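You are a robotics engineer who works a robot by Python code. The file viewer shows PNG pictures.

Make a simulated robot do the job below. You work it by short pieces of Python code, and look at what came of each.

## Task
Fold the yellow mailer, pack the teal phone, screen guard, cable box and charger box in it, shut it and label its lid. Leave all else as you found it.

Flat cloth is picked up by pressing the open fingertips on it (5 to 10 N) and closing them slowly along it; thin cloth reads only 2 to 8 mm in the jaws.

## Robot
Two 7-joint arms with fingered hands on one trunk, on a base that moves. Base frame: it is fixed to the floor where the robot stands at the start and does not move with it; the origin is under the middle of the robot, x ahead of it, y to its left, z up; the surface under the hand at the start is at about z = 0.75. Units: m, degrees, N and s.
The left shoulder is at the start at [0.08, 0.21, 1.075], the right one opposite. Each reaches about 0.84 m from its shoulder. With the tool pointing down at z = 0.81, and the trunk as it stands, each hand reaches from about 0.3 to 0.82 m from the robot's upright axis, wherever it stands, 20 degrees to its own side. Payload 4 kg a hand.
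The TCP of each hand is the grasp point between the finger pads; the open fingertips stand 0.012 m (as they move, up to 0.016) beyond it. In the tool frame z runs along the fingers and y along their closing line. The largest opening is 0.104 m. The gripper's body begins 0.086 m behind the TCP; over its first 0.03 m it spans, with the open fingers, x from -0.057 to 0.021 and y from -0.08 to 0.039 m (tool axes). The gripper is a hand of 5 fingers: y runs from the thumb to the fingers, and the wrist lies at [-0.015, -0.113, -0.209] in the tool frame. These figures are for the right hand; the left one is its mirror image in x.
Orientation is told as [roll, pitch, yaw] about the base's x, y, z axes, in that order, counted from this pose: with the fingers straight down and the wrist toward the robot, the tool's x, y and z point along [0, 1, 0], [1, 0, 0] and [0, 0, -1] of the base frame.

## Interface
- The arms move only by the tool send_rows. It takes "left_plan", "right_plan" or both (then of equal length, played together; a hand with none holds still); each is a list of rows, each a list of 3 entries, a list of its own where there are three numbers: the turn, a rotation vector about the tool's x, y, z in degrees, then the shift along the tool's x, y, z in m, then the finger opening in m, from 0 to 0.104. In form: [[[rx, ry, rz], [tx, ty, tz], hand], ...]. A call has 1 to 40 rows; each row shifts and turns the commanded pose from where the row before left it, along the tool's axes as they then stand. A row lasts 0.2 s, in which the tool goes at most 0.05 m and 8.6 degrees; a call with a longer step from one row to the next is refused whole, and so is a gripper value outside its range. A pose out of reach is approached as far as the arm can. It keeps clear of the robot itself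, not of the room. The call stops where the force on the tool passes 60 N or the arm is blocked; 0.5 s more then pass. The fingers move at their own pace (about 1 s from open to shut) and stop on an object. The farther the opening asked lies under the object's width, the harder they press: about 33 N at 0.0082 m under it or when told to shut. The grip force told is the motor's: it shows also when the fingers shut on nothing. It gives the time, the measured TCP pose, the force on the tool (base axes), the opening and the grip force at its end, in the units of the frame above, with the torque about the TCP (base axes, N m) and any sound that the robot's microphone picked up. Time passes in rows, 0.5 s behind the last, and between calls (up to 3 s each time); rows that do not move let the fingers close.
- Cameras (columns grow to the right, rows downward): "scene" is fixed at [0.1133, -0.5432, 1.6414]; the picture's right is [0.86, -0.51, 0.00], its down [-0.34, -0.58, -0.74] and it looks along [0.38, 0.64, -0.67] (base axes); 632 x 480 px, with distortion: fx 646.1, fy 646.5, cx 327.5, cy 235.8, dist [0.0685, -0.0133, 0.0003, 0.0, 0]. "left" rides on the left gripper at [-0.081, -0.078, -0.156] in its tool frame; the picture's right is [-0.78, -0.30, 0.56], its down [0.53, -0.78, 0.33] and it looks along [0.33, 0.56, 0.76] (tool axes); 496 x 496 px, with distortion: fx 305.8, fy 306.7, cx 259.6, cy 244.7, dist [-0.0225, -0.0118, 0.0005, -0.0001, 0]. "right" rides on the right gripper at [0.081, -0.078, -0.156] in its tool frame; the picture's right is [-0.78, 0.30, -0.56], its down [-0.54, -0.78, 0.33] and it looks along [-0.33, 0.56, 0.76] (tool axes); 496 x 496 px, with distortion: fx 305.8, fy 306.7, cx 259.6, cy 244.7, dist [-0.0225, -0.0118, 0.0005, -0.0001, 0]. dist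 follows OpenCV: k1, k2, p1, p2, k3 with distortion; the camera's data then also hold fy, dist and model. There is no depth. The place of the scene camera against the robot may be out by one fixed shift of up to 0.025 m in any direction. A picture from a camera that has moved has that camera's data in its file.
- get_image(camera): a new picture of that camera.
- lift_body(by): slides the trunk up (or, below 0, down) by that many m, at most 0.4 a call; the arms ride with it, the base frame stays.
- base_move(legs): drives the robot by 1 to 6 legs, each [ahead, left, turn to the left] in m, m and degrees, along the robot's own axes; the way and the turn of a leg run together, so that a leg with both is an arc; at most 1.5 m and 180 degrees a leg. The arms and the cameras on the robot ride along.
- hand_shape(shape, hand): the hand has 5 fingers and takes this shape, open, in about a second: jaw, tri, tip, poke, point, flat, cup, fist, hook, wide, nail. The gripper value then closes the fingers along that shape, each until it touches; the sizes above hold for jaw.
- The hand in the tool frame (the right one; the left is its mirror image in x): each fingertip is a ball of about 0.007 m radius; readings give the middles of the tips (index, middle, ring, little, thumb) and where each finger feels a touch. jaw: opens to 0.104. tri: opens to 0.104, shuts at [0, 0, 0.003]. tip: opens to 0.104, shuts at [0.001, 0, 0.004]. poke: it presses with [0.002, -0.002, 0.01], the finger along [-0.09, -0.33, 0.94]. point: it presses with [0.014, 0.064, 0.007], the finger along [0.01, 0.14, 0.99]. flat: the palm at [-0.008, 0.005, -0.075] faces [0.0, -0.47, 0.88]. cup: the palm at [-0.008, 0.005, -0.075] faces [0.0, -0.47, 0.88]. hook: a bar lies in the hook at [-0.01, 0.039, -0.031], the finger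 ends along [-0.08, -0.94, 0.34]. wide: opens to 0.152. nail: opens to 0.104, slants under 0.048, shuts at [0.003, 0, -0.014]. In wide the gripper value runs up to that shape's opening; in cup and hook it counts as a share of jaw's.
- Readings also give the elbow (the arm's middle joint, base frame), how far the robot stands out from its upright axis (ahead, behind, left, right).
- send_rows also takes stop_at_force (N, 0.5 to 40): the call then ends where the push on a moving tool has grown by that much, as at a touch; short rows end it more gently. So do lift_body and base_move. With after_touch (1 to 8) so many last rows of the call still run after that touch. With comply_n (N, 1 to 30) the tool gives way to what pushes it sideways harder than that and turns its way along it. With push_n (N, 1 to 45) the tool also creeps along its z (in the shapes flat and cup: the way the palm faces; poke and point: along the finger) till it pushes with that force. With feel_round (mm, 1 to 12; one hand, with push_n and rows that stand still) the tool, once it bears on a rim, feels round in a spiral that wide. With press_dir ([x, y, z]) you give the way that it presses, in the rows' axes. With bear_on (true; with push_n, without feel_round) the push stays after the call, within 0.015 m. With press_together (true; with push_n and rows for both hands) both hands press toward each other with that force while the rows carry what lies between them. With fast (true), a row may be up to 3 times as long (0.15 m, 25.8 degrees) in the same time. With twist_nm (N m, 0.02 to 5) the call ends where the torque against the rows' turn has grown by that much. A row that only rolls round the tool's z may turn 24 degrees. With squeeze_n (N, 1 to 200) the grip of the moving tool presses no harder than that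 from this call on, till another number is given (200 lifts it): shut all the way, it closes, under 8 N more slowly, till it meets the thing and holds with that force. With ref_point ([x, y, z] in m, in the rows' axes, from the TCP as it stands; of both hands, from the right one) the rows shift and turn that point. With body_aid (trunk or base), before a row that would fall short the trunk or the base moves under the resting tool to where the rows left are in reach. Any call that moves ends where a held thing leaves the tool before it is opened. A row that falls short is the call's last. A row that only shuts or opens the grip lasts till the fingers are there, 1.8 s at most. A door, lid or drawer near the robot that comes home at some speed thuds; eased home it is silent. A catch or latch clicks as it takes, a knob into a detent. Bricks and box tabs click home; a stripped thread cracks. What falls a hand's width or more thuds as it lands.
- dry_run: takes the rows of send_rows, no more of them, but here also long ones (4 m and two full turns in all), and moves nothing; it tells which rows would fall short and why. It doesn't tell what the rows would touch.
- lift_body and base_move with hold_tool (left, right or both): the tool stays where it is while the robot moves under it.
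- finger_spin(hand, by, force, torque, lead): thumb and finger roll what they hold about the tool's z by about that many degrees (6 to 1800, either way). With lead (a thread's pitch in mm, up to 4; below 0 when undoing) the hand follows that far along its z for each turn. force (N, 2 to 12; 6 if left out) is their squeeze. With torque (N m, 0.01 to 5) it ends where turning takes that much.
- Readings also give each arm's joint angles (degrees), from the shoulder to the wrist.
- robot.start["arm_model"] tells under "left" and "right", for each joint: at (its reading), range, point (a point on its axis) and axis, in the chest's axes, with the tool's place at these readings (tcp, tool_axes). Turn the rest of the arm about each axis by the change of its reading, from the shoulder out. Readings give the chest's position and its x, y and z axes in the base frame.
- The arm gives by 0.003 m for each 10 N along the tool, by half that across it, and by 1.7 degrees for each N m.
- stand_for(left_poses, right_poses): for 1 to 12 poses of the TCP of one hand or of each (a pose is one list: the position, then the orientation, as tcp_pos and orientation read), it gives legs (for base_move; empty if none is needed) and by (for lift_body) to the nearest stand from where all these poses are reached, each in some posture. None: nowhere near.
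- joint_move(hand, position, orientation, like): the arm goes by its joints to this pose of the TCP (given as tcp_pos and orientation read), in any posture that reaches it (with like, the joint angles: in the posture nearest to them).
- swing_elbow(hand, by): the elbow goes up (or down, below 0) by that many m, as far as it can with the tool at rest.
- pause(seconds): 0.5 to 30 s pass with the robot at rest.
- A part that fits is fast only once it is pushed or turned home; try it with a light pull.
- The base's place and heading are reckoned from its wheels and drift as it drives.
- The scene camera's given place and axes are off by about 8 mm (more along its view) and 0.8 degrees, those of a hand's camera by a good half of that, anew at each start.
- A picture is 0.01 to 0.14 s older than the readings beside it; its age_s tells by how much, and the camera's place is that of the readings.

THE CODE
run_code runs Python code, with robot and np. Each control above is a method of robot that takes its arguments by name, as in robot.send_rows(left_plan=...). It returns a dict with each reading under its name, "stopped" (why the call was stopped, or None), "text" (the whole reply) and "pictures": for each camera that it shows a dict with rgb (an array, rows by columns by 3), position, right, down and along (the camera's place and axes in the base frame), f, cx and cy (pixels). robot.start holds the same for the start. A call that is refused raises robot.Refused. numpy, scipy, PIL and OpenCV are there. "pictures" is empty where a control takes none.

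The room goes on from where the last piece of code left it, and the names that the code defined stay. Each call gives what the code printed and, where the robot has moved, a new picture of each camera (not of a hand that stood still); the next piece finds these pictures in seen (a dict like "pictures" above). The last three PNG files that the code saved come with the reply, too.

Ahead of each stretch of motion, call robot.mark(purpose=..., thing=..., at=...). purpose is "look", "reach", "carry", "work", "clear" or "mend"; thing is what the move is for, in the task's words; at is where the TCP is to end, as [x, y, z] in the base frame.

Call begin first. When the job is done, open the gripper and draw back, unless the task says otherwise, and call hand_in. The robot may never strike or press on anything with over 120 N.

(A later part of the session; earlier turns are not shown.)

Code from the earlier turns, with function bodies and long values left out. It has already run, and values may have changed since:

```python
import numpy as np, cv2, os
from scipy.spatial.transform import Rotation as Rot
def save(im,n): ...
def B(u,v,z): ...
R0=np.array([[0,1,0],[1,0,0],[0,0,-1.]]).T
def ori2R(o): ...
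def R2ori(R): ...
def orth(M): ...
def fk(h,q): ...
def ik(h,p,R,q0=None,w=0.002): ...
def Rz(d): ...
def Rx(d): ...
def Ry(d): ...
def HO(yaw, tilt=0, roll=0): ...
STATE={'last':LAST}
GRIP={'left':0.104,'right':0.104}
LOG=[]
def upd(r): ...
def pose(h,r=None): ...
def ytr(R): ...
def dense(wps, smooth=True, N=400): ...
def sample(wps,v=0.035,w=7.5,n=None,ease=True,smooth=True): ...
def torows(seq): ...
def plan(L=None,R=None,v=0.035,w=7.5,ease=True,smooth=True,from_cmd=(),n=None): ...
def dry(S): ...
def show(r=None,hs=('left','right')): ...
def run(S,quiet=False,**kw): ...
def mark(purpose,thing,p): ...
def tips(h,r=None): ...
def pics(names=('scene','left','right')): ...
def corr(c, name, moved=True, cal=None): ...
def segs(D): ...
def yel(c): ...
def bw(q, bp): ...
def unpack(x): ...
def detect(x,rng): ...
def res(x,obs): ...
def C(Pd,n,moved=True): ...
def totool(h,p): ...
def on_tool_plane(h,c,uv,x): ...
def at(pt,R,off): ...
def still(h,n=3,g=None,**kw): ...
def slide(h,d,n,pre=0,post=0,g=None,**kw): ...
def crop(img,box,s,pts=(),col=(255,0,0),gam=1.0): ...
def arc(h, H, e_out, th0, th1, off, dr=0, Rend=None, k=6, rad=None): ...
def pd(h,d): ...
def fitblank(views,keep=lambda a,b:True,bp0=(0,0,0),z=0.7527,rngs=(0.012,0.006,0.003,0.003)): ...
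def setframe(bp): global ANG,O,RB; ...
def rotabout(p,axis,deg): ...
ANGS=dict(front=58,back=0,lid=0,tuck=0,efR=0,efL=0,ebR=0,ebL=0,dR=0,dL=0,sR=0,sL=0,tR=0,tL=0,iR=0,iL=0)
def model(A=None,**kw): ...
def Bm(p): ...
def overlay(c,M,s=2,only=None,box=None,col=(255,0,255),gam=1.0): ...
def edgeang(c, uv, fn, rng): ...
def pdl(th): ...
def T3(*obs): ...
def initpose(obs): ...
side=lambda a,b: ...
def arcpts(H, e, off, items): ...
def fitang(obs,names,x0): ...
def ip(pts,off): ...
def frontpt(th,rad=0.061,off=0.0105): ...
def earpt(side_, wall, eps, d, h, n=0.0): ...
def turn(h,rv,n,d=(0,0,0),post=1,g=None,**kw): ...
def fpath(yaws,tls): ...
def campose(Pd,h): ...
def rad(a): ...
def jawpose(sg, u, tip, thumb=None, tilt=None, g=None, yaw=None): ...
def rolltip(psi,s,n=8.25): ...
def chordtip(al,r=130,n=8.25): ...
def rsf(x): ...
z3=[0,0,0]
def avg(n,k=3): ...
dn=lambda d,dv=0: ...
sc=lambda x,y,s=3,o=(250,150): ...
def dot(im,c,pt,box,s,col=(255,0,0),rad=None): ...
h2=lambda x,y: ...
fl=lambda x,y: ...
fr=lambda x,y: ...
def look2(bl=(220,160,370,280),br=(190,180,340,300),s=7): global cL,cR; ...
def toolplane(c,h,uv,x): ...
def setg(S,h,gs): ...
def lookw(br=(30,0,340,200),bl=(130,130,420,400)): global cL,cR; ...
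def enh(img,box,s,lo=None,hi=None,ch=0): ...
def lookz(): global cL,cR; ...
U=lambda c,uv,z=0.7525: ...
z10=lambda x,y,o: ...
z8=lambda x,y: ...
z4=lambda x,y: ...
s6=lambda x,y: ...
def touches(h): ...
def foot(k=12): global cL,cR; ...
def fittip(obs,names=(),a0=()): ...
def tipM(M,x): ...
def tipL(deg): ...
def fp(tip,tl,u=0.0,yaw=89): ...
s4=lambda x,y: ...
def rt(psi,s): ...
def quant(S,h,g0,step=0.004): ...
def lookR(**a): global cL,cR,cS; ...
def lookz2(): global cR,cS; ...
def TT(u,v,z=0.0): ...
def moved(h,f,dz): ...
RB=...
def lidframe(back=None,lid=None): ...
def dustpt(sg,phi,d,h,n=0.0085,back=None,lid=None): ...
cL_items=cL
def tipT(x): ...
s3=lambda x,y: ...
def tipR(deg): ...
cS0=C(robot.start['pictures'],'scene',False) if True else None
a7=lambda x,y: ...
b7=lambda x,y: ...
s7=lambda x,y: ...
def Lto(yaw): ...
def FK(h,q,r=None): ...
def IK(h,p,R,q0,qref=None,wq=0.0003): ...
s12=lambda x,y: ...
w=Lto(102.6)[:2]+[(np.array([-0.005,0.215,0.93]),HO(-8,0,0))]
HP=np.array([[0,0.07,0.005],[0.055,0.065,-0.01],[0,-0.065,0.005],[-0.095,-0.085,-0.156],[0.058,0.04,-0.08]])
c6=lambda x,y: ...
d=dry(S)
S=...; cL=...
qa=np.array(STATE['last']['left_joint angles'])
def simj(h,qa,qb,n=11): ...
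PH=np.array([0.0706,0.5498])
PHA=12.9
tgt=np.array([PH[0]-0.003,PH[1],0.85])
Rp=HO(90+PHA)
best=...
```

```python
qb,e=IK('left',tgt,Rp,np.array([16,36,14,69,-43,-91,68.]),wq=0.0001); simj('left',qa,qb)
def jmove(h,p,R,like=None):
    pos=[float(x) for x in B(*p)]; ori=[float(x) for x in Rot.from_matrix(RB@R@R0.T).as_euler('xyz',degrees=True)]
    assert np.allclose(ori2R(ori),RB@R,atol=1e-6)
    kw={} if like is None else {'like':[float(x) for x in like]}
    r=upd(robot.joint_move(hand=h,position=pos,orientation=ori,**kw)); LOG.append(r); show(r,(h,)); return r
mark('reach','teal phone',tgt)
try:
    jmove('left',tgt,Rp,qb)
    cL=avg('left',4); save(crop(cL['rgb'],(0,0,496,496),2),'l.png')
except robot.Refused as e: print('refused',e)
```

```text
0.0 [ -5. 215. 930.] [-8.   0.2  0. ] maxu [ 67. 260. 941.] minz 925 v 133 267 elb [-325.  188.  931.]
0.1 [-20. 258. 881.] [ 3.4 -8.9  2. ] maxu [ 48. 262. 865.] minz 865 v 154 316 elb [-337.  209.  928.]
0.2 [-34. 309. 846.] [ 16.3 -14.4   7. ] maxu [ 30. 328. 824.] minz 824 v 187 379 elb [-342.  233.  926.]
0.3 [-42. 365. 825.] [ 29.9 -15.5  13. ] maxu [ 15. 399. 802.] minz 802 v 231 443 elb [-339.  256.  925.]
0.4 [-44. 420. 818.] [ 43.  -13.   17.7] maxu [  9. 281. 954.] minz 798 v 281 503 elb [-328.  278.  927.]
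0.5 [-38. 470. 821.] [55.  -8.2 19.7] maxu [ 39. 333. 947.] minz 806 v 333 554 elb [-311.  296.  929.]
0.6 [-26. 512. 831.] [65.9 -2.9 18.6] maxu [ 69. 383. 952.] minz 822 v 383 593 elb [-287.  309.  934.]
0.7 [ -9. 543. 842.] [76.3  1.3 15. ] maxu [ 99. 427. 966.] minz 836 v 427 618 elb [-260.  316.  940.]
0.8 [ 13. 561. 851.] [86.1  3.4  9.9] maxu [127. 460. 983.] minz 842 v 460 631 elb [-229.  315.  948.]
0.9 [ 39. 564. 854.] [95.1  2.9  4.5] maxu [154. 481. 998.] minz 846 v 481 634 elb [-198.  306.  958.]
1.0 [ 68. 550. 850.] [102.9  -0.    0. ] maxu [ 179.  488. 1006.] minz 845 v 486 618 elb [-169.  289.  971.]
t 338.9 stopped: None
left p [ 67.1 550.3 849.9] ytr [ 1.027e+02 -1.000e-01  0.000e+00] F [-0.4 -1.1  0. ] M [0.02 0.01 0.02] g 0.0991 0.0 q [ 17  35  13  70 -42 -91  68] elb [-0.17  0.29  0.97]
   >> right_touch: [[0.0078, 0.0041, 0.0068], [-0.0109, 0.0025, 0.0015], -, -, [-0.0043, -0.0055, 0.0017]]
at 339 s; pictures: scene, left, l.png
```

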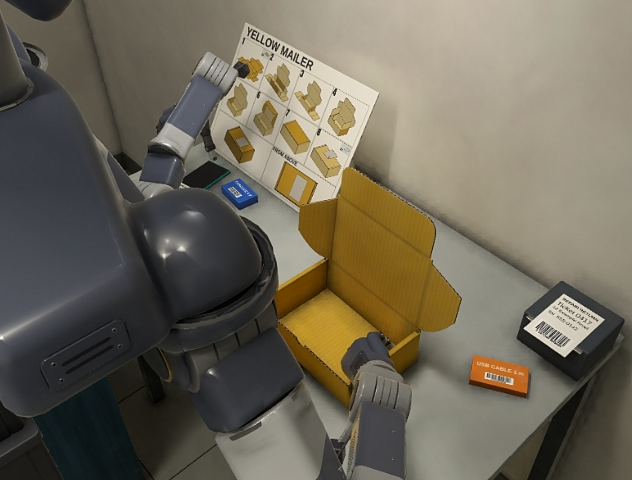

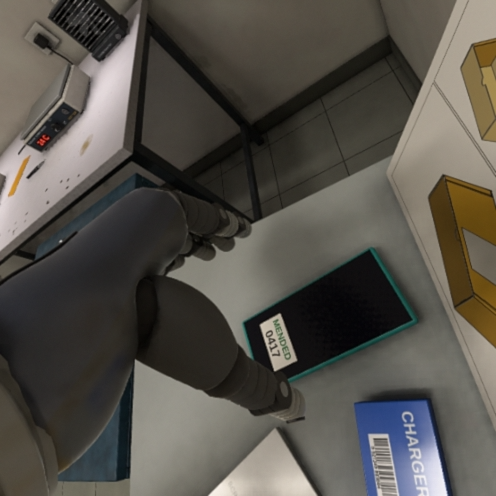

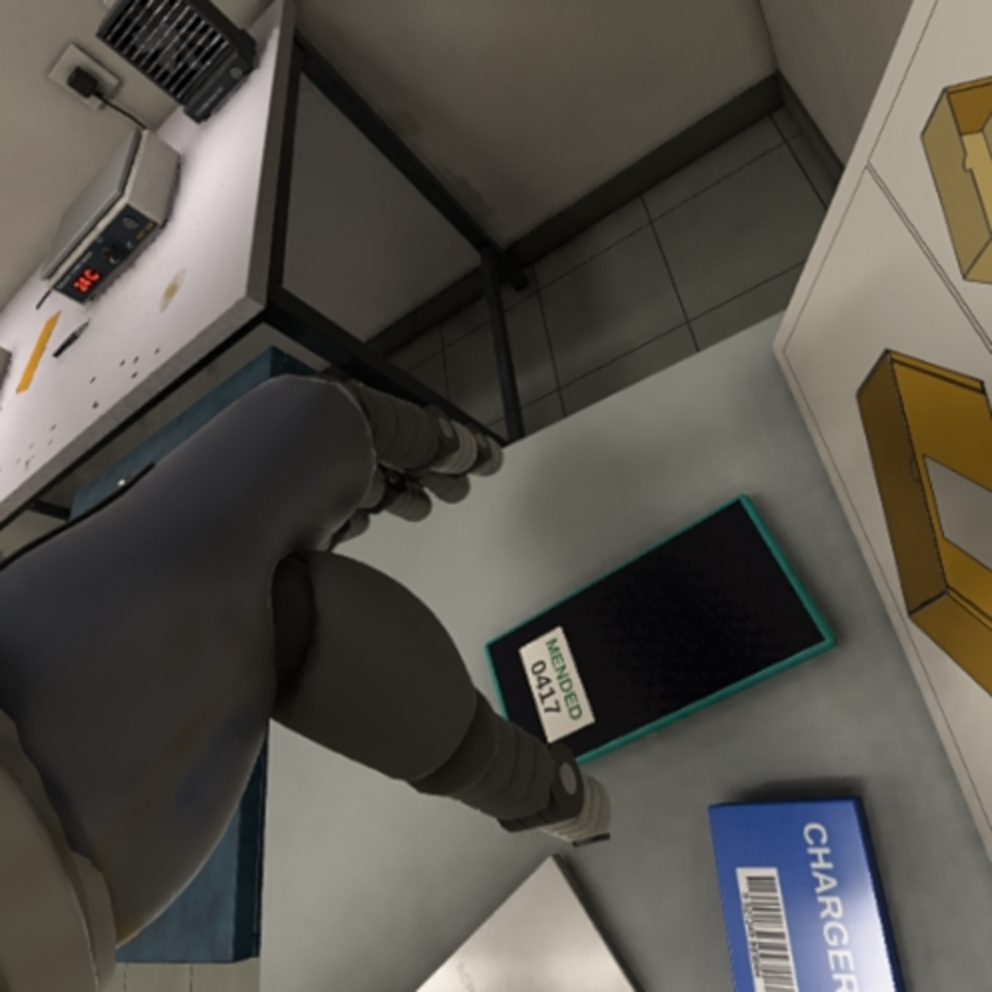

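```python
cLp=cL; cS=avg('scene',8)
save(np.hstack([crop(cL['rgb'],(385,290,435,340),14,gam=0.7),crop(cL['rgb'],(350,230,400,280),14,gam=0.7)]),'l.png')
save(crop(cS['rgb'],(175,150,270,215),12,gam=0.8),'s.png')
for nm,q_ in (('FL',(744,496)),('FR',(834,641)),('NL',(485,648))): print(nm,U(cL,h2(*q_),0.757))
print('phone far right top'); T3((cL,h2(826,637)),(cL_items,a7(275,190)),(cS0,s7(700,213)))
print('phone far left top'); T3((cL,h2(742,501)),(cS0,s7(553,145)))
print('guard far left'); T3((cL,h2(553,857)),(cL_items,a7(538,765)),(cS0,s7(460,468)))
print('charger near left top'); T3((cL,h2(709,806)),(cL_items,a7(397,363)),(cS0,s7(640,325)))
print('charger far left top'); T3((cL,h2(856,799)),(cS0,s7(765,268)))
```

```text
FL [129.  599.5 757. ]
FR [142.9 534.4 757. ]
NL [-11.  569.7 757. ]
phone far right top
[144.4 533.7 759.9] [[5.9, 1.9], [-1.1, 1.9], [-0.4, 0.2]]
phone far left top
[128.9 594.9 762.3] [[0.7, 0.4], [-0.3, -0.1]]
guard far left
[ 15.9 476.4 758.1] [[2.2, 1.0], [-0.8, 1.8], [0.1, -0.0]]
charger near left top
[ 90.2 486.6 770. ] [[4.4, 2.0], [-0.6, 2.0], [-0.2, -0.2]]
charger far left top
[135.7 483.6 770.8] [[1.8, 0.9], [-0.5, -0.0]]
at 339 s; pictures: l.png, s.png
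```

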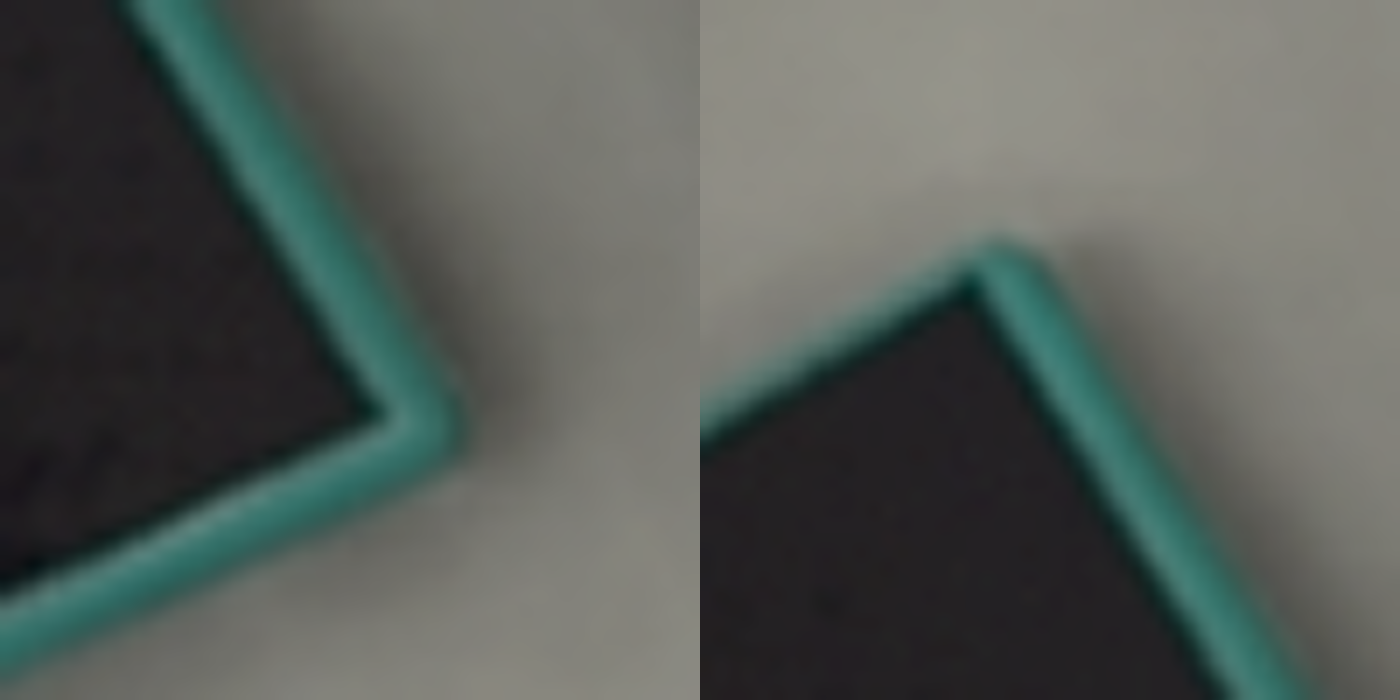

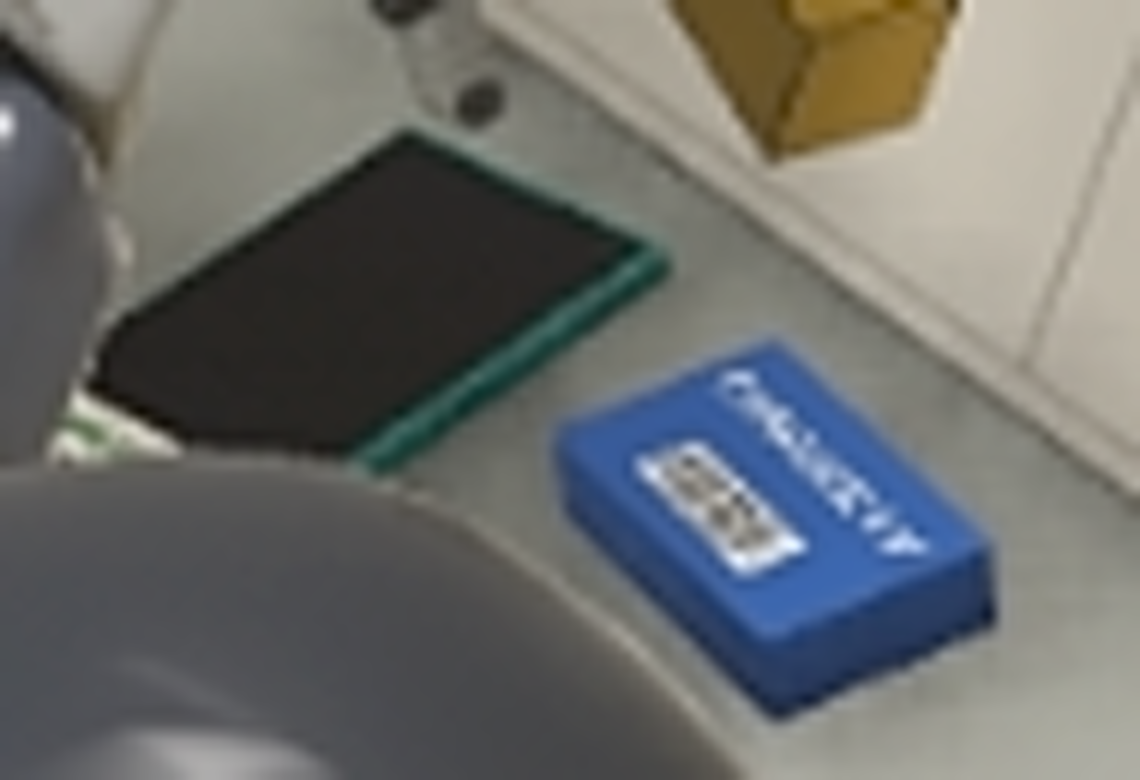

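```python
PH=np.array([0.0655,0.5505]); Rp=HO(102.3,1)
CB=np.array([0.151,-0.226]); Rc=HO(33,0)
GRIP['right']=0.04
wR=[(np.array([0,-109,812])/1000,HO(87,0,-36),0.05),(np.array([-12,-130,878])/1000,HO(82,0,-22),0.07),(np.array([-10,-205,895])/1000,HO(68,0,-10),0.08),(np.array([25,-268,890])/1000,HO(50,0,-2),0.08),(np.array([CB[0]-0.004,CB[1]-0.004,0.86]),Rc,0.08)]
wL=[(np.array([PH[0],PH[1],0.80]),Rp,0.088),(np.array([PH[0],PH[1],0.769]),Rp,0.088)]
S=plan(L=wL,R=wR,v=0.035); quant(S,'right',0.0); setg(S,'left',lambda i:0.088); d=dry(S)
if 'every row is in reach' in d['text']:
    mark('reach','teal phone',wL[-1][0])
    run(S); print(np.round(tips('left')*1000,1))
    cL=avg('left',3); cR=avg('right',4); cS=avg('scene',4)
    save(crop(cL['rgb'],(150,120,496,496),3),'l.png'); save(crop(cR['rgb'],(0,0,496,496),2),'r.png')
```

```text
14 rows; right hand would fall short: row 13, 14 (row 13: joint 1 at its end (1 is at the shoulder); short by 0.023 m and 2.0 degrees; another posture of the arm reaches the last pose; with body_aid the robot looks for a place from which the rows are in reach)
left fingertips at the last pose, as now bent (base frame): [[0.428, 0.663, 0.768], [0.413, 0.655, 0.767], [0.397, 0.649, 0.77], [0.386, 0.639, 0.788], [0.469, 0.552, 0.766]]
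right fingertips at the last pose, as now bent (base frame): [[0.675, -0.135, 0.848], [0.688, -0.146, 0.848], [0.703, -0.154, 0.852], [0.714, -0.165, 0.863], [0.669, -0.155, 0.848]]
at 339 s; pictures: scene
```

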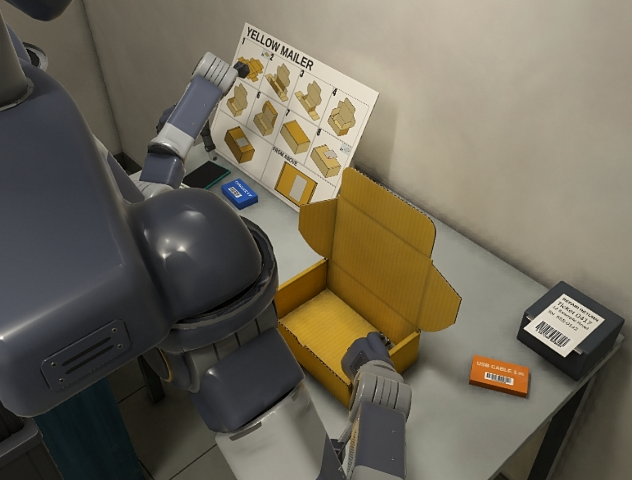

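```python
wR=[(np.array([0,-109,812])/1000,HO(87,0,-36),0.05),(np.array([-14,-130,878])/1000,HO(80,0,-22),0.07),(np.array([-25,-205,900])/1000,HO(62,0,-10),0.08),(np.array([-20,-275,905])/1000,HO(45,0,-2),0.08)]
S=plan(L=wL,R=wR,v=0.035); quant(S,'right',0.0); setg(S,'left',lambda i:0.088); d=dry(S)
if 'every row is in reach' in d['text']:
    mark('reach','teal phone',wL[-1][0])
    run(S); print(np.round(tips('left')*1000,1))
    cL=avg('left',3); cR=avg('right',4); cS=avg('scene',4)
    save(crop(cL['rgb'],(150,120,496,496),3),'l.png'); save(overlay(cR,model(dL=40,lid=-1),2,only=['base','front','back','sR','tR','lid','d','tuck']),'r.png')
```

```text
10 rows; every row is in reach
left fingertips at the last pose, as now bent (base frame): [[0.428, 0.663, 0.767], [0.413, 0.655, 0.766], [0.397, 0.649, 0.769], [0.386, 0.638, 0.788], [0.47, 0.552, 0.766]]
right fingertips at the last pose, as now bent (base frame): [[0.518, -0.212, 0.892], [0.533, -0.22, 0.893], [0.549, -0.224, 0.897], [0.562, -0.232, 0.909], [0.516, -0.233, 0.893]]
t 341.9 stopped: None
left p [ 65.8 551.3 770.3] ytr [ 1.026e+02  9.000e-01 -1.000e-01] F [ 0.3 -0.4  0. ] M [ 0.02  0.04 -0.01] g 0.0877 0.2 q [ 18  31  13  59 -43 -80  77] elb [-0.19  0.29  0.96]
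right p [ -21.9 -274.6  894.7] ytr [45.5 -0.1 -2.6] F [-0.1 -0.1 -0.1] M [-0.03  0.03 -0.05] g 0.0809 0.1 q [-76 -52  86 110  76 -70 -44] elb [-0.39 -0.4   1.04]
   >> left joints allow a turn about the tool's z of: [170.0, -50.0]
   >> right joints allow a turn about the tool's z of: [290.0, -70.0]
[[ 60.8 602.5 768.3]
 [ 44.4 598.5 767.9]
 [ 27.2 596.1 770.9]
 [ 14.5 590.8 786.4]
 [ 76.9 500.9 766.4]]
at 342 s; pictures: scene, right, left, l.png, r.png
```

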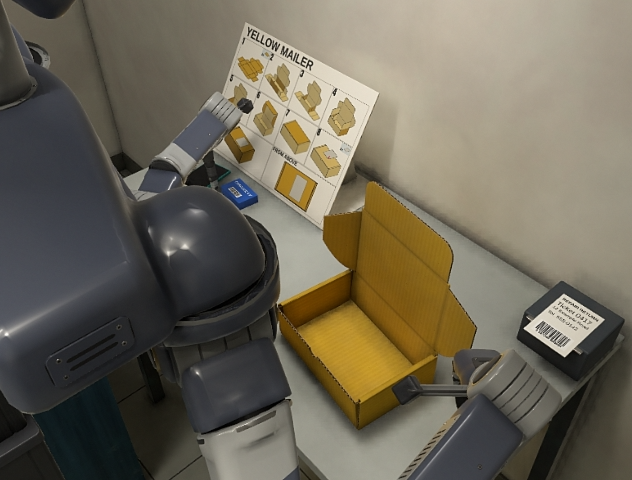

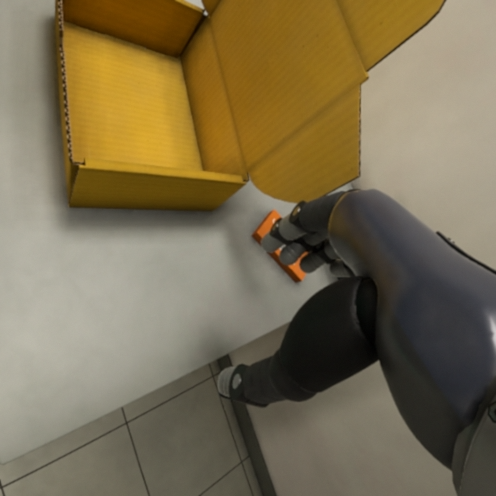

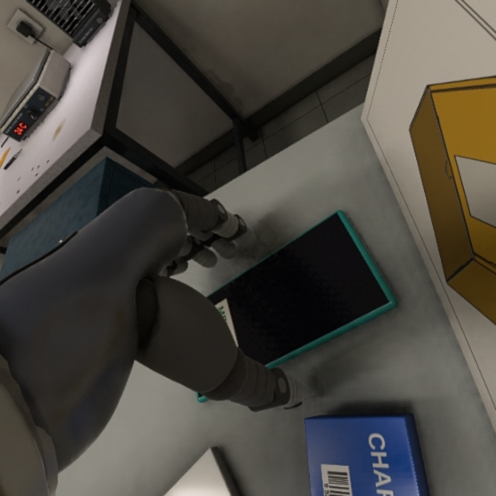

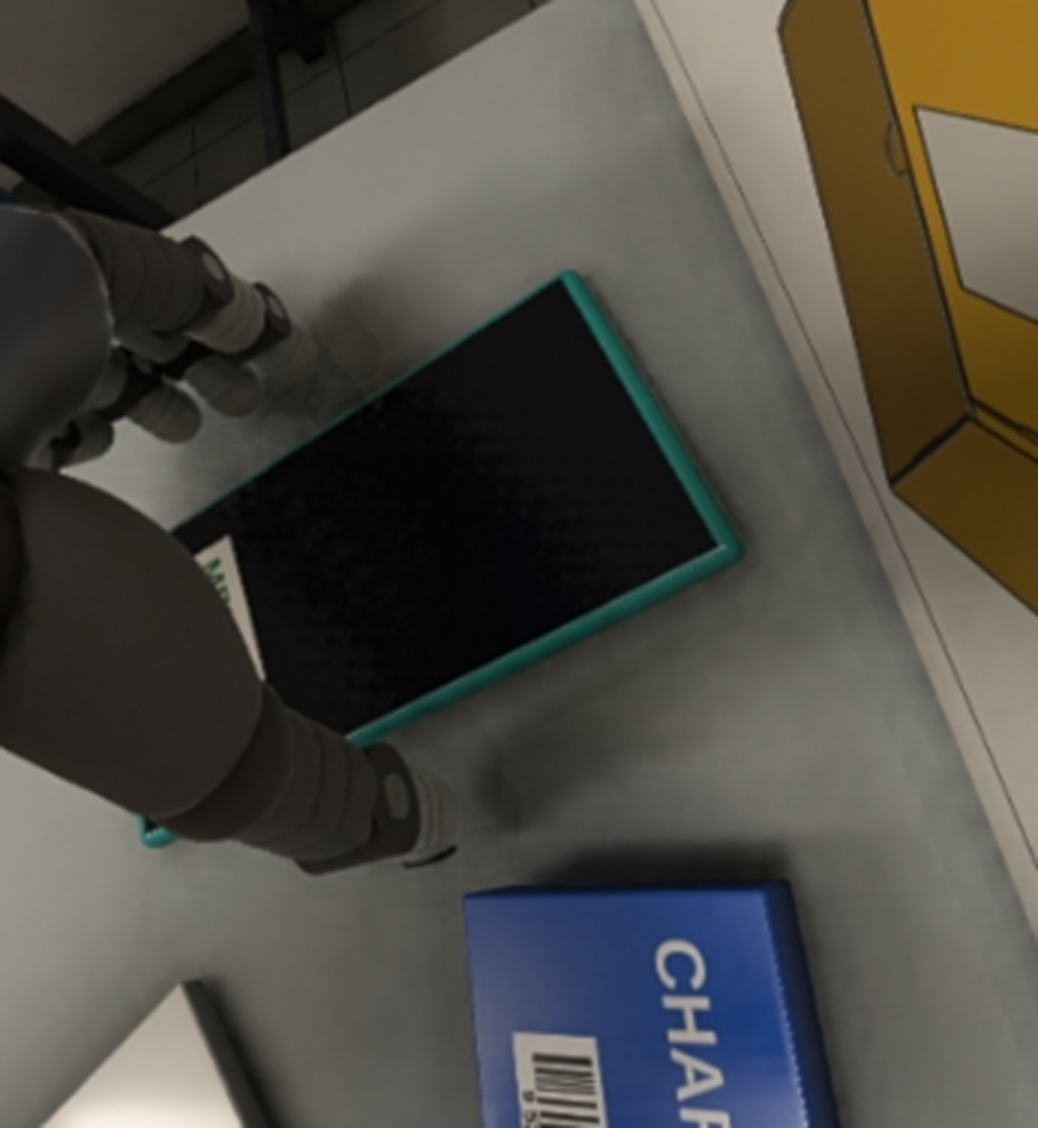

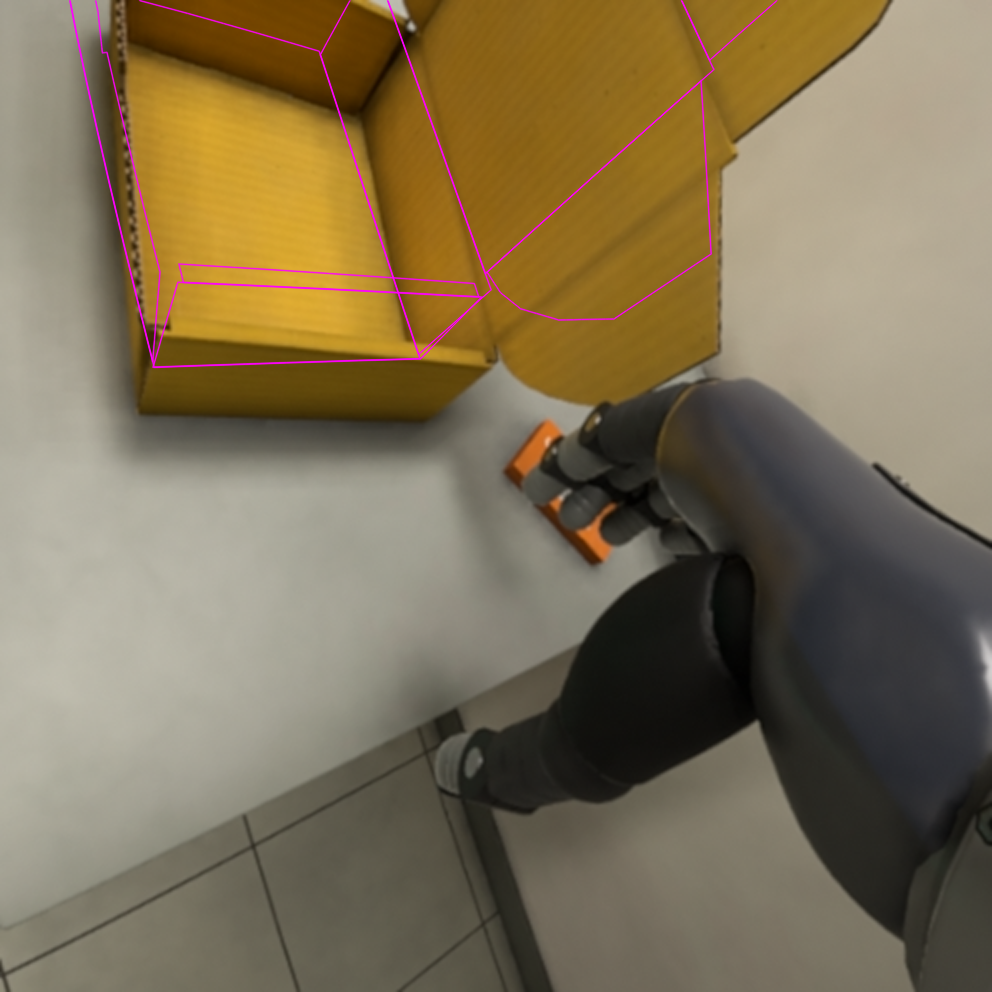

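```python
mark('reach','teal phone',(PH[0],PH[1],0.762))
rows=[[z3,z3,0.088]]*3+[[z3,z3,0.0]]*3
r=upd(robot.send_rows(left_plan=rows,push_n=4,press_dir=pd('left',(0,0,-1)),squeeze_n=16)); LOG.append(r); GRIP['left']=0.0
show(r,('left',)); print(np.round(tips('left')*1000,1)); touches('left')
cL=avg('left',3); cS=avg('scene',6)
save(crop(cL['rgb'],(150,120,496,496),3),'l.png'); save(crop(cS['rgb'],(260,160,540,440),4),'s.png')
```

```text
t 344.7 stopped: None
left p [ 66.9 552.2 766.4] ytr [102.6   1.1  -0.2] F [-0.5 -0.1  4.3] M [0.03 0.03 0.  ] g 0.0636 5.2 q [ 18  31  12  58 -43 -79  78] elb [-0.19  0.29  0.96]
   >> left_mean force: [0.09, 0.12, 1.4]
   >> left_touch: [[-0.0053, 0.0343, 0.007], [0.0113, 0.035, 0.0071], [0.0307, 0.0349, 0.0077], -, [-0.0001, -0.0343, 0.0059]]
   >> right_mean force: [0.08, 0.05, 0.0]
   >> left joints allow a turn about the tool's z of: [170.0, -50.0]
[[ 63.9 592.4 763.8]
 [ 48.1 587.5 763.6]
 [ 32.7 580.7 767.5]
 [ 18.5 577.3 779.7]
 [ 75.7 513.3 763. ]]
touch [[64.6, 586.9, 760.1], [48.3, 584.0, 759.9], [29.3, 579.7, 759.3], None, [74.5, 518.8, 759.8]]
at 345 s; pictures: scene, left, l.png, s.png
```

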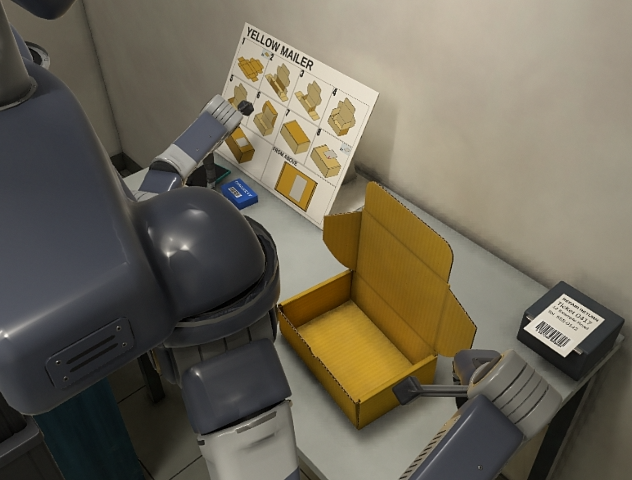

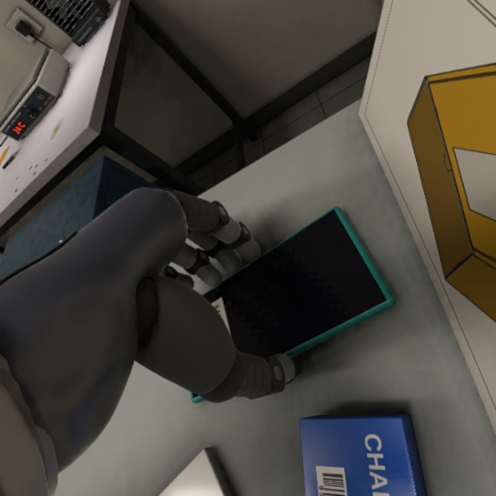

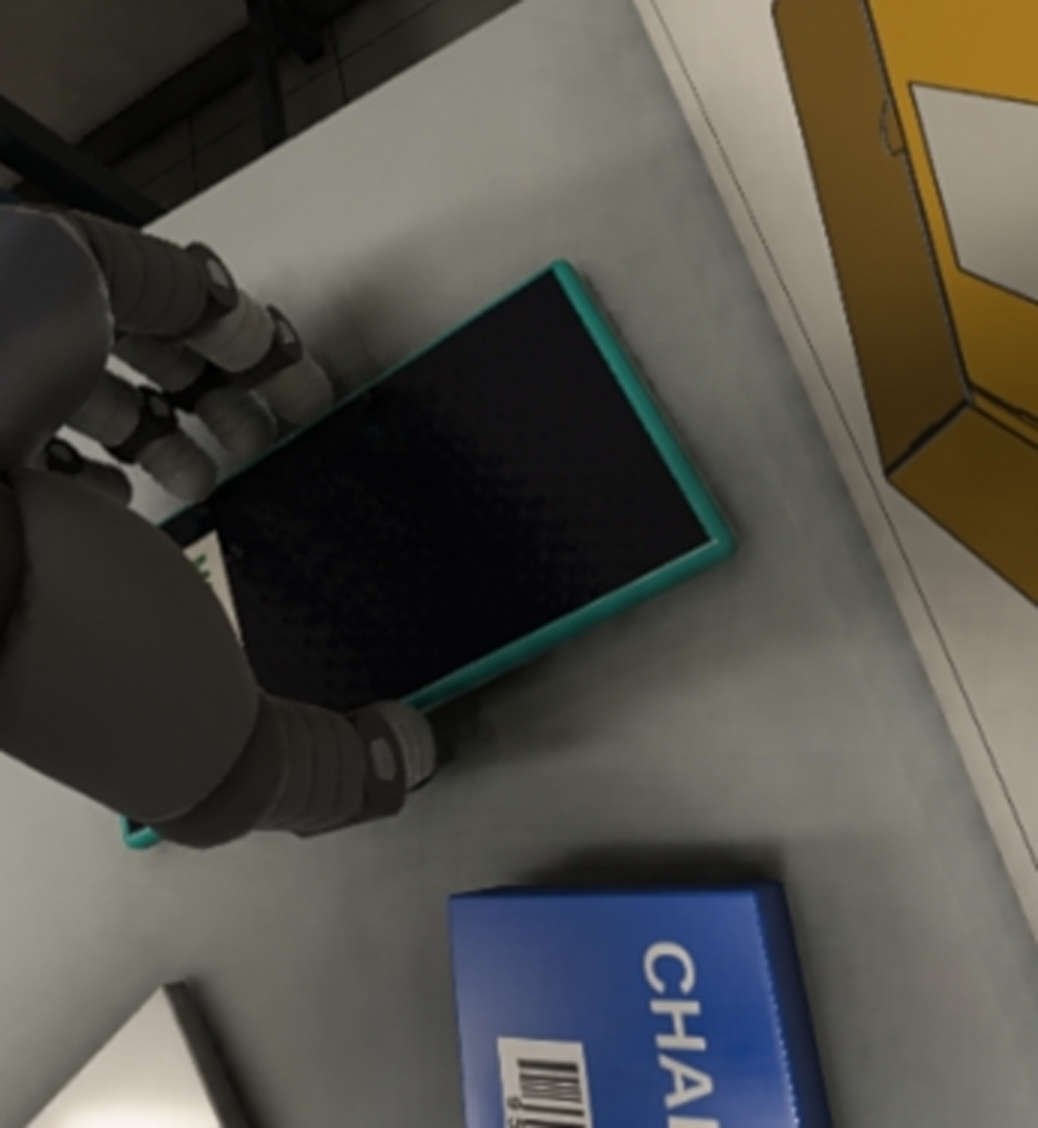

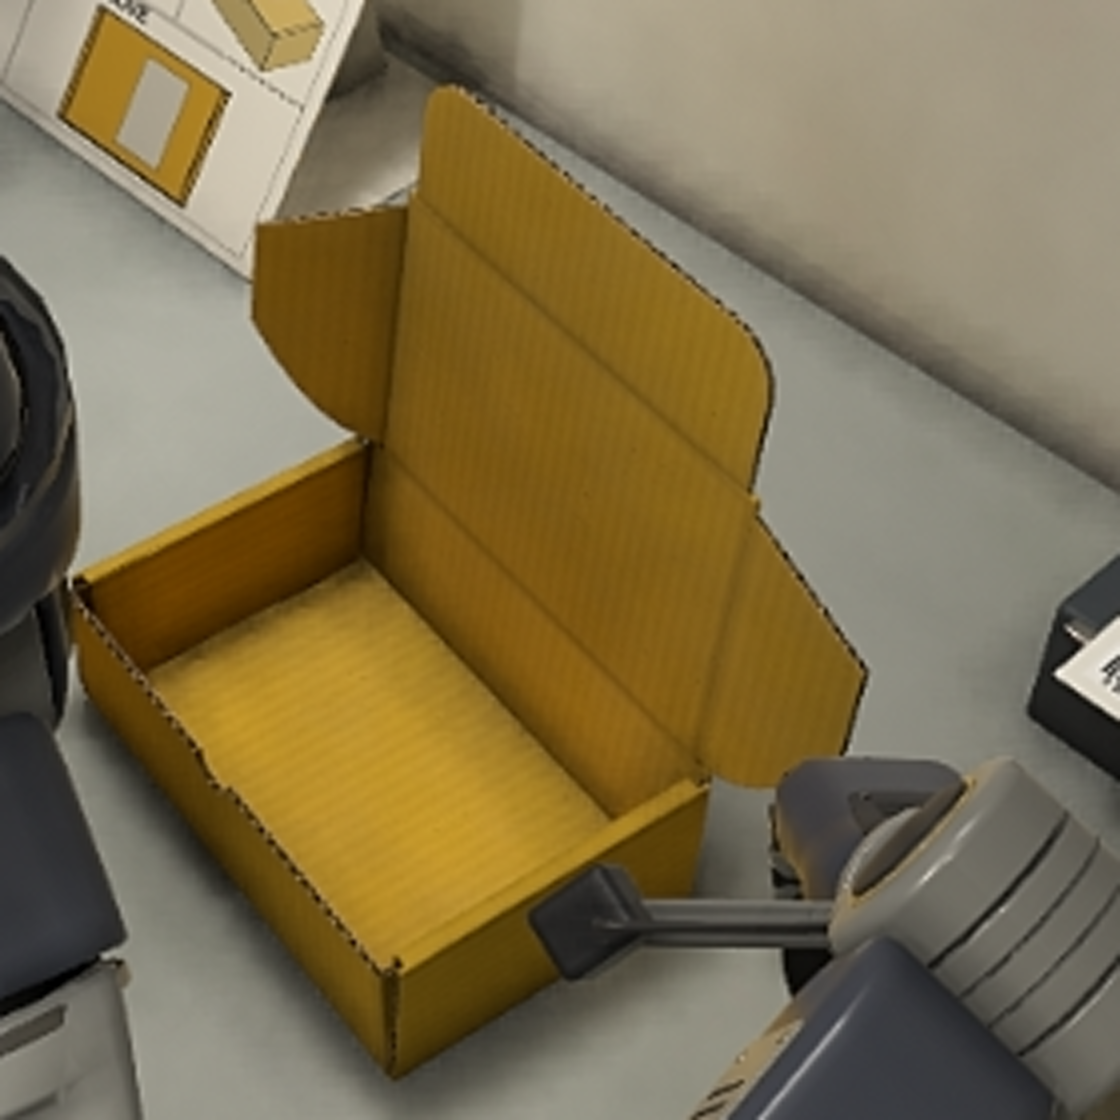

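```python
mark('mend','teal phone',(PH[0],PH[1],0.762))
dn=pd('left',(0,0,-0.002))
rows=[[z3,z3,0.078],[z3,dn,0.078],[z3,dn,0.078]]+[[z3,z3,0.078]]*2
r=upd(robot.send_rows(left_plan=rows,push_n=6,press_dir=pd('left',(0,0,-1)))); LOG.append(r); GRIP['left']=0.078
show(r,('left',)); print(np.round(tips('left')*1000,1)); touches('left')
tz=tips('left')[[0,1,4],2].max()
if tz<0.7612 and (np.array(r['left_ft_force'])@RB)[2]>2.5:
    still('left',3,g=0.0,squeeze_n=18); print(np.round(tips('left')*1000,1)); touches('left')
cL=avg('left',3); save(crop(cL['rgb'],(150,120,496,496),3),'l.png')
```

```text
t 347.0 stopped: None
left p [ 66.6 552.6 761.8] ytr [102.5   1.   -0.2] F [-1.2  1.3  8.1] M [-0.38 -0.12 -0.05] g 0.0765 0.1 q [ 18  31  12  57 -43 -78  78] elb [-0.19  0.29  0.96]
   >> left_mean force: [-0.98, -0.06, 7.89]
   >> left_touch: [-, -, -, -, [-0.0024, -0.053, 0.0102]]
   >> right_mean force: [-0.11, -0.12, 0.2]
   >> left joints allow a turn about the tool's z of: [170.0, -50.0]
[[ 62.4 598.6 758.6]
 [ 45.3 594.6 758.2]
 [ 29.8 592.3 762.2]
 [ 15.9 587.1 775.7]
 [ 76.4 505.3 757.4]]
touch [None, None, None, None, [80.4, 501.6, 750.7]]
t 348.3 stopped: None
left p [ 67.4 549.5 762.2] ytr [102.4   0.7  -0.3] F [ 0.2 -2.4  7.8] M [-0.42 -0.11  0.  ] g 0.0648 17.9 q [ 18  31  12  57 -43 -78  78] elb [-0.18  0.29  0.96]
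   >> left_mean force: [-0.01, -0.52, 7.74]
   >> left_touch: [[-0.0061, 0.0316, 0.0042], [0.0111, 0.0324, 0.0046], [0.0272, 0.031, 0.0028], -, [-0.001, -0.0442, 0.009]]
   >> right_mean force: [0.2, -0.09, -0.22]
   >> left joints allow a turn about the tool's z of: [170.0, -50.0]
[[ 66.2 586.9 758.7]
 [ 48.8 583.1 758.9]
 [ 32.3 578.7 762.8]
 [ 16.3 581.4 774.9]
 [ 75.5 506.  759.5]]
touch [[66.6, 581.7, 758.4], [49.6, 578.8, 757.9], [34.2, 574.0, 759.6], None, [77.9, 506.7, 752.7]]
at 348 s; pictures: scene, left, l.png
```

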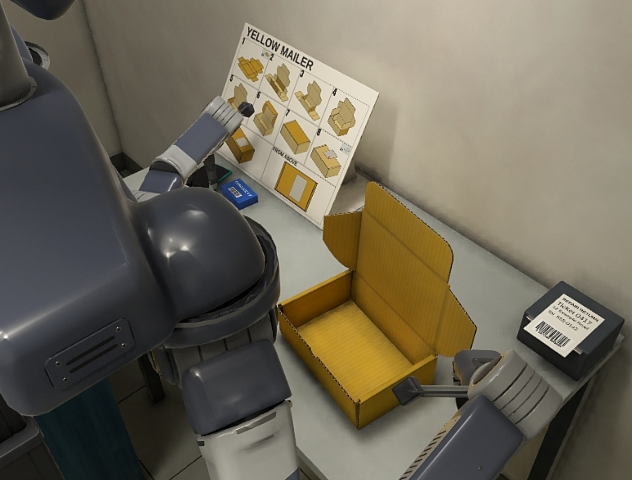

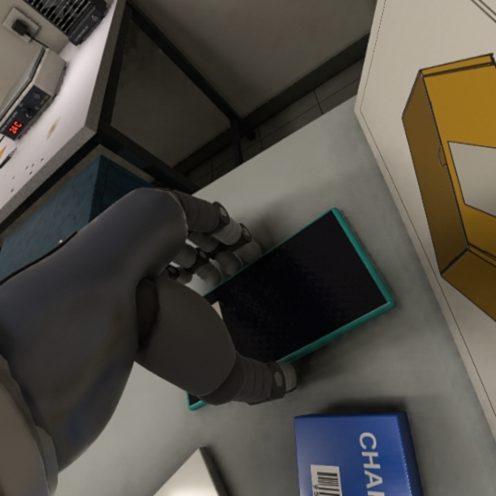

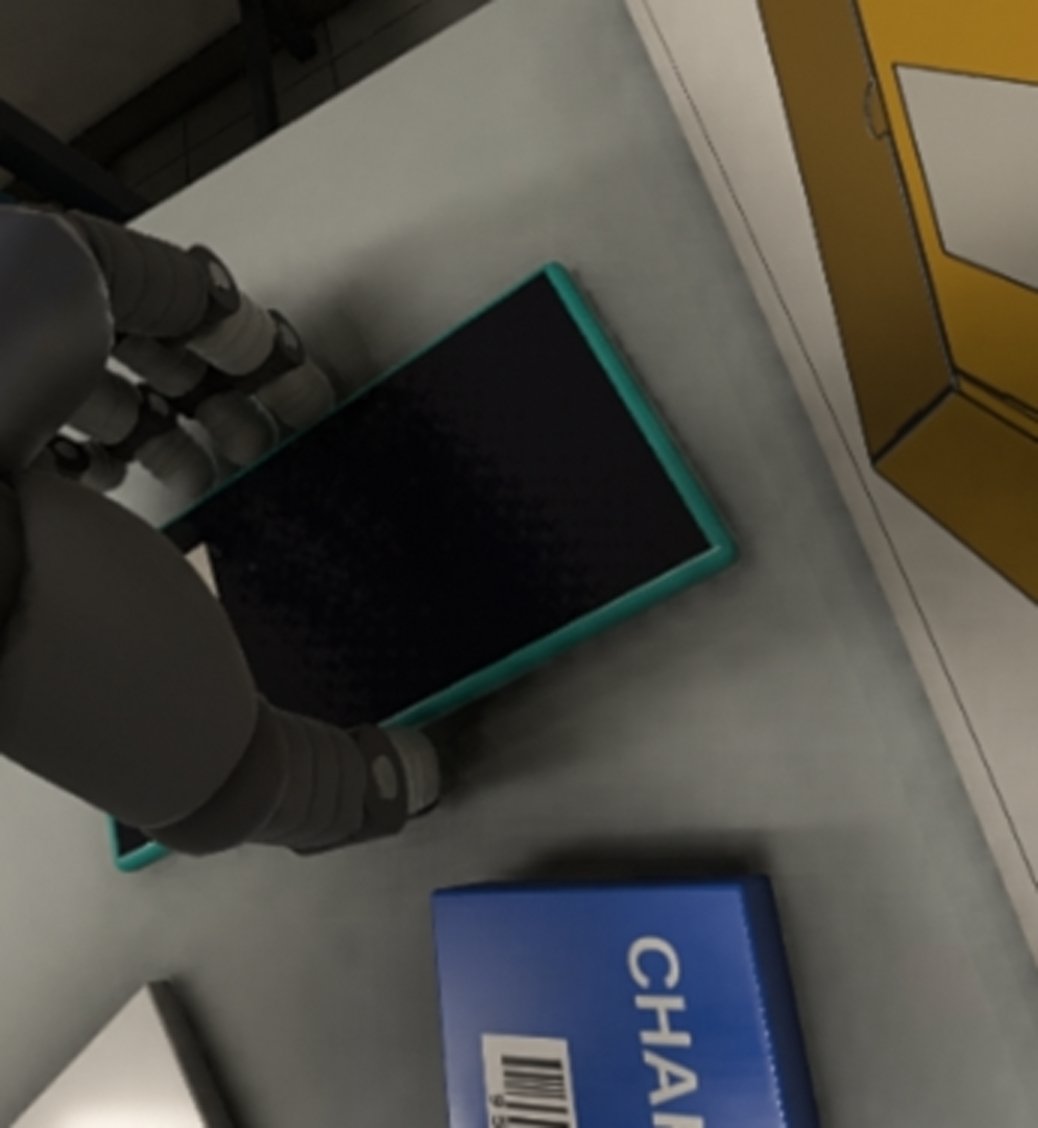

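```python
p,R=pose('left')
mark('carry','teal phone',p+[0,0,0.03])
S={'left':[(p+[0,0,z_],R,0.0) for z_ in (0,0.005,0.012,0.022,0.034,0.034,0.034)]}
r=run(S); touches('left'); print('mean F',np.round(np.array(r['left_mean force'])@RB,2))
s4=lambda x,y:(x/4+260-0.37,y/4+160-0.37)
obs=[(cS,'front',2,s4(72,585)),(cS,'front',6,s4(385,975)),(cS,'base',0,s4(396,1075)),(cS,'lid',2,s4(412,195)),(cS,'lid',3,s4(757,500)),(cS,'dR',5,s4(868,675)),(cS,'back',3,s4(710,778)),(cR,'base',0,h2(139,413)),(cR,'base',1,h2(424,420)),(cR,'lid',3,h2(736,152)),(cS,'dL',5,s4(258,227))]
x=fittip(obs,['lid','dL'],[0,40]); PHb=B(*pose('left')[0]); CBb=B(CB[0],CB[1],0)
setframe(np.r_[RB[:2,:2]@x[:2],np.radians(x[2])]); ANGS['lid'],ANGS['dL']=x[4],x[5]
cL=avg('left',3); save(crop(cL['rgb'],(150,120,496,496),3),'l.png'); save(overlay(cS,model(),4,box=(260,160,540,440),only=['base','front','back','sR','tR','tL','lid','d','tuck']),'s.png'); show()
```

```text
t 350.0 stopped: None
left p [ 64.9 552.5 791.9] ytr [1.023e+02 1.000e+00 1.000e-01] F [ 0.7  0.5 -1.8] M [ 0.01 -0.02  0.01] g 0.0628 18.0 q [ 17  32  13  63 -43 -83  74] elb [-0.18  0.29  0.96]
   >> left_mean force: [-0.33, 0.15, -1.45]
   >> left_touch: [[-0.0066, 0.0343, 0.0037], [0.0115, 0.0329, 0.0065], [0.0291, 0.0332, 0.0086], -, [-0.0002, -0.037, 0.0033]]
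   >> right_mean force: [-0.09, -0.26, 0.18]
   >> left joints allow a turn about the tool's z of: [180.0, -60.0]
touch [[64.1, 587.4, 788.8], [46.7, 582.3, 786.0], [29.4, 578.8, 783.9], None, [73.0, 516.4, 788.0]]
mean F [-0.29  0.21 -1.45]
shift [  3.4 -35. ] yaw,tip [-7.54 -0.2 ] {'lid': np.float64(2.8), 'dL': np.float64(49.5)} [-1.3 -1.5 -0.3 -1.1  0.   0.  -0.1 -1.9 -0.2 -0.5 -0.3 -2.1  1.8 -1.7
 -0.7  1.1 -0.6  1.9 -2.   2.  -0.7 -0.1]
frame [0.4971686  0.02003304] 3.5675605217802486
t 350.0 stopped: None
left p [-16.1 590.4 791.9] ytr [1.098e+02 1.000e+00 1.000e-01] F [ 0.6  0.6 -1.8] M [ 0.01 -0.02  0.01] g 0.0628 18.0 q [ 17  32  13  63 -43 -83  74] elb [-0.23  0.29  0.96]
right p [   7.5 -240.7  895.5] ytr [53.  -0.1 -2.6] F [0.3 0.1 0.3] M [0.   0.02 0.01] g 0.0809 0.1 q [-76 -52  86 110  76 -70 -44] elb [-0.34 -0.41  1.04]
   >> left_mean force: [-0.33, 0.15, -1.45]
   >> left_touch: [[-0.0066, 0.0343, 0.0037], [0.0115, 0.0329, 0.0065], [0.0291, 0.0332, 0.0086], -, [-0.0002, -0.037, 0.0033]]
   >> right_mean force: [-0.09, -0.26, 0.18]
   >> left joints allow a turn about the tool's z of: [180.0, -60.0]
at 350 s; pictures: scene, left, l.png, s.png
```

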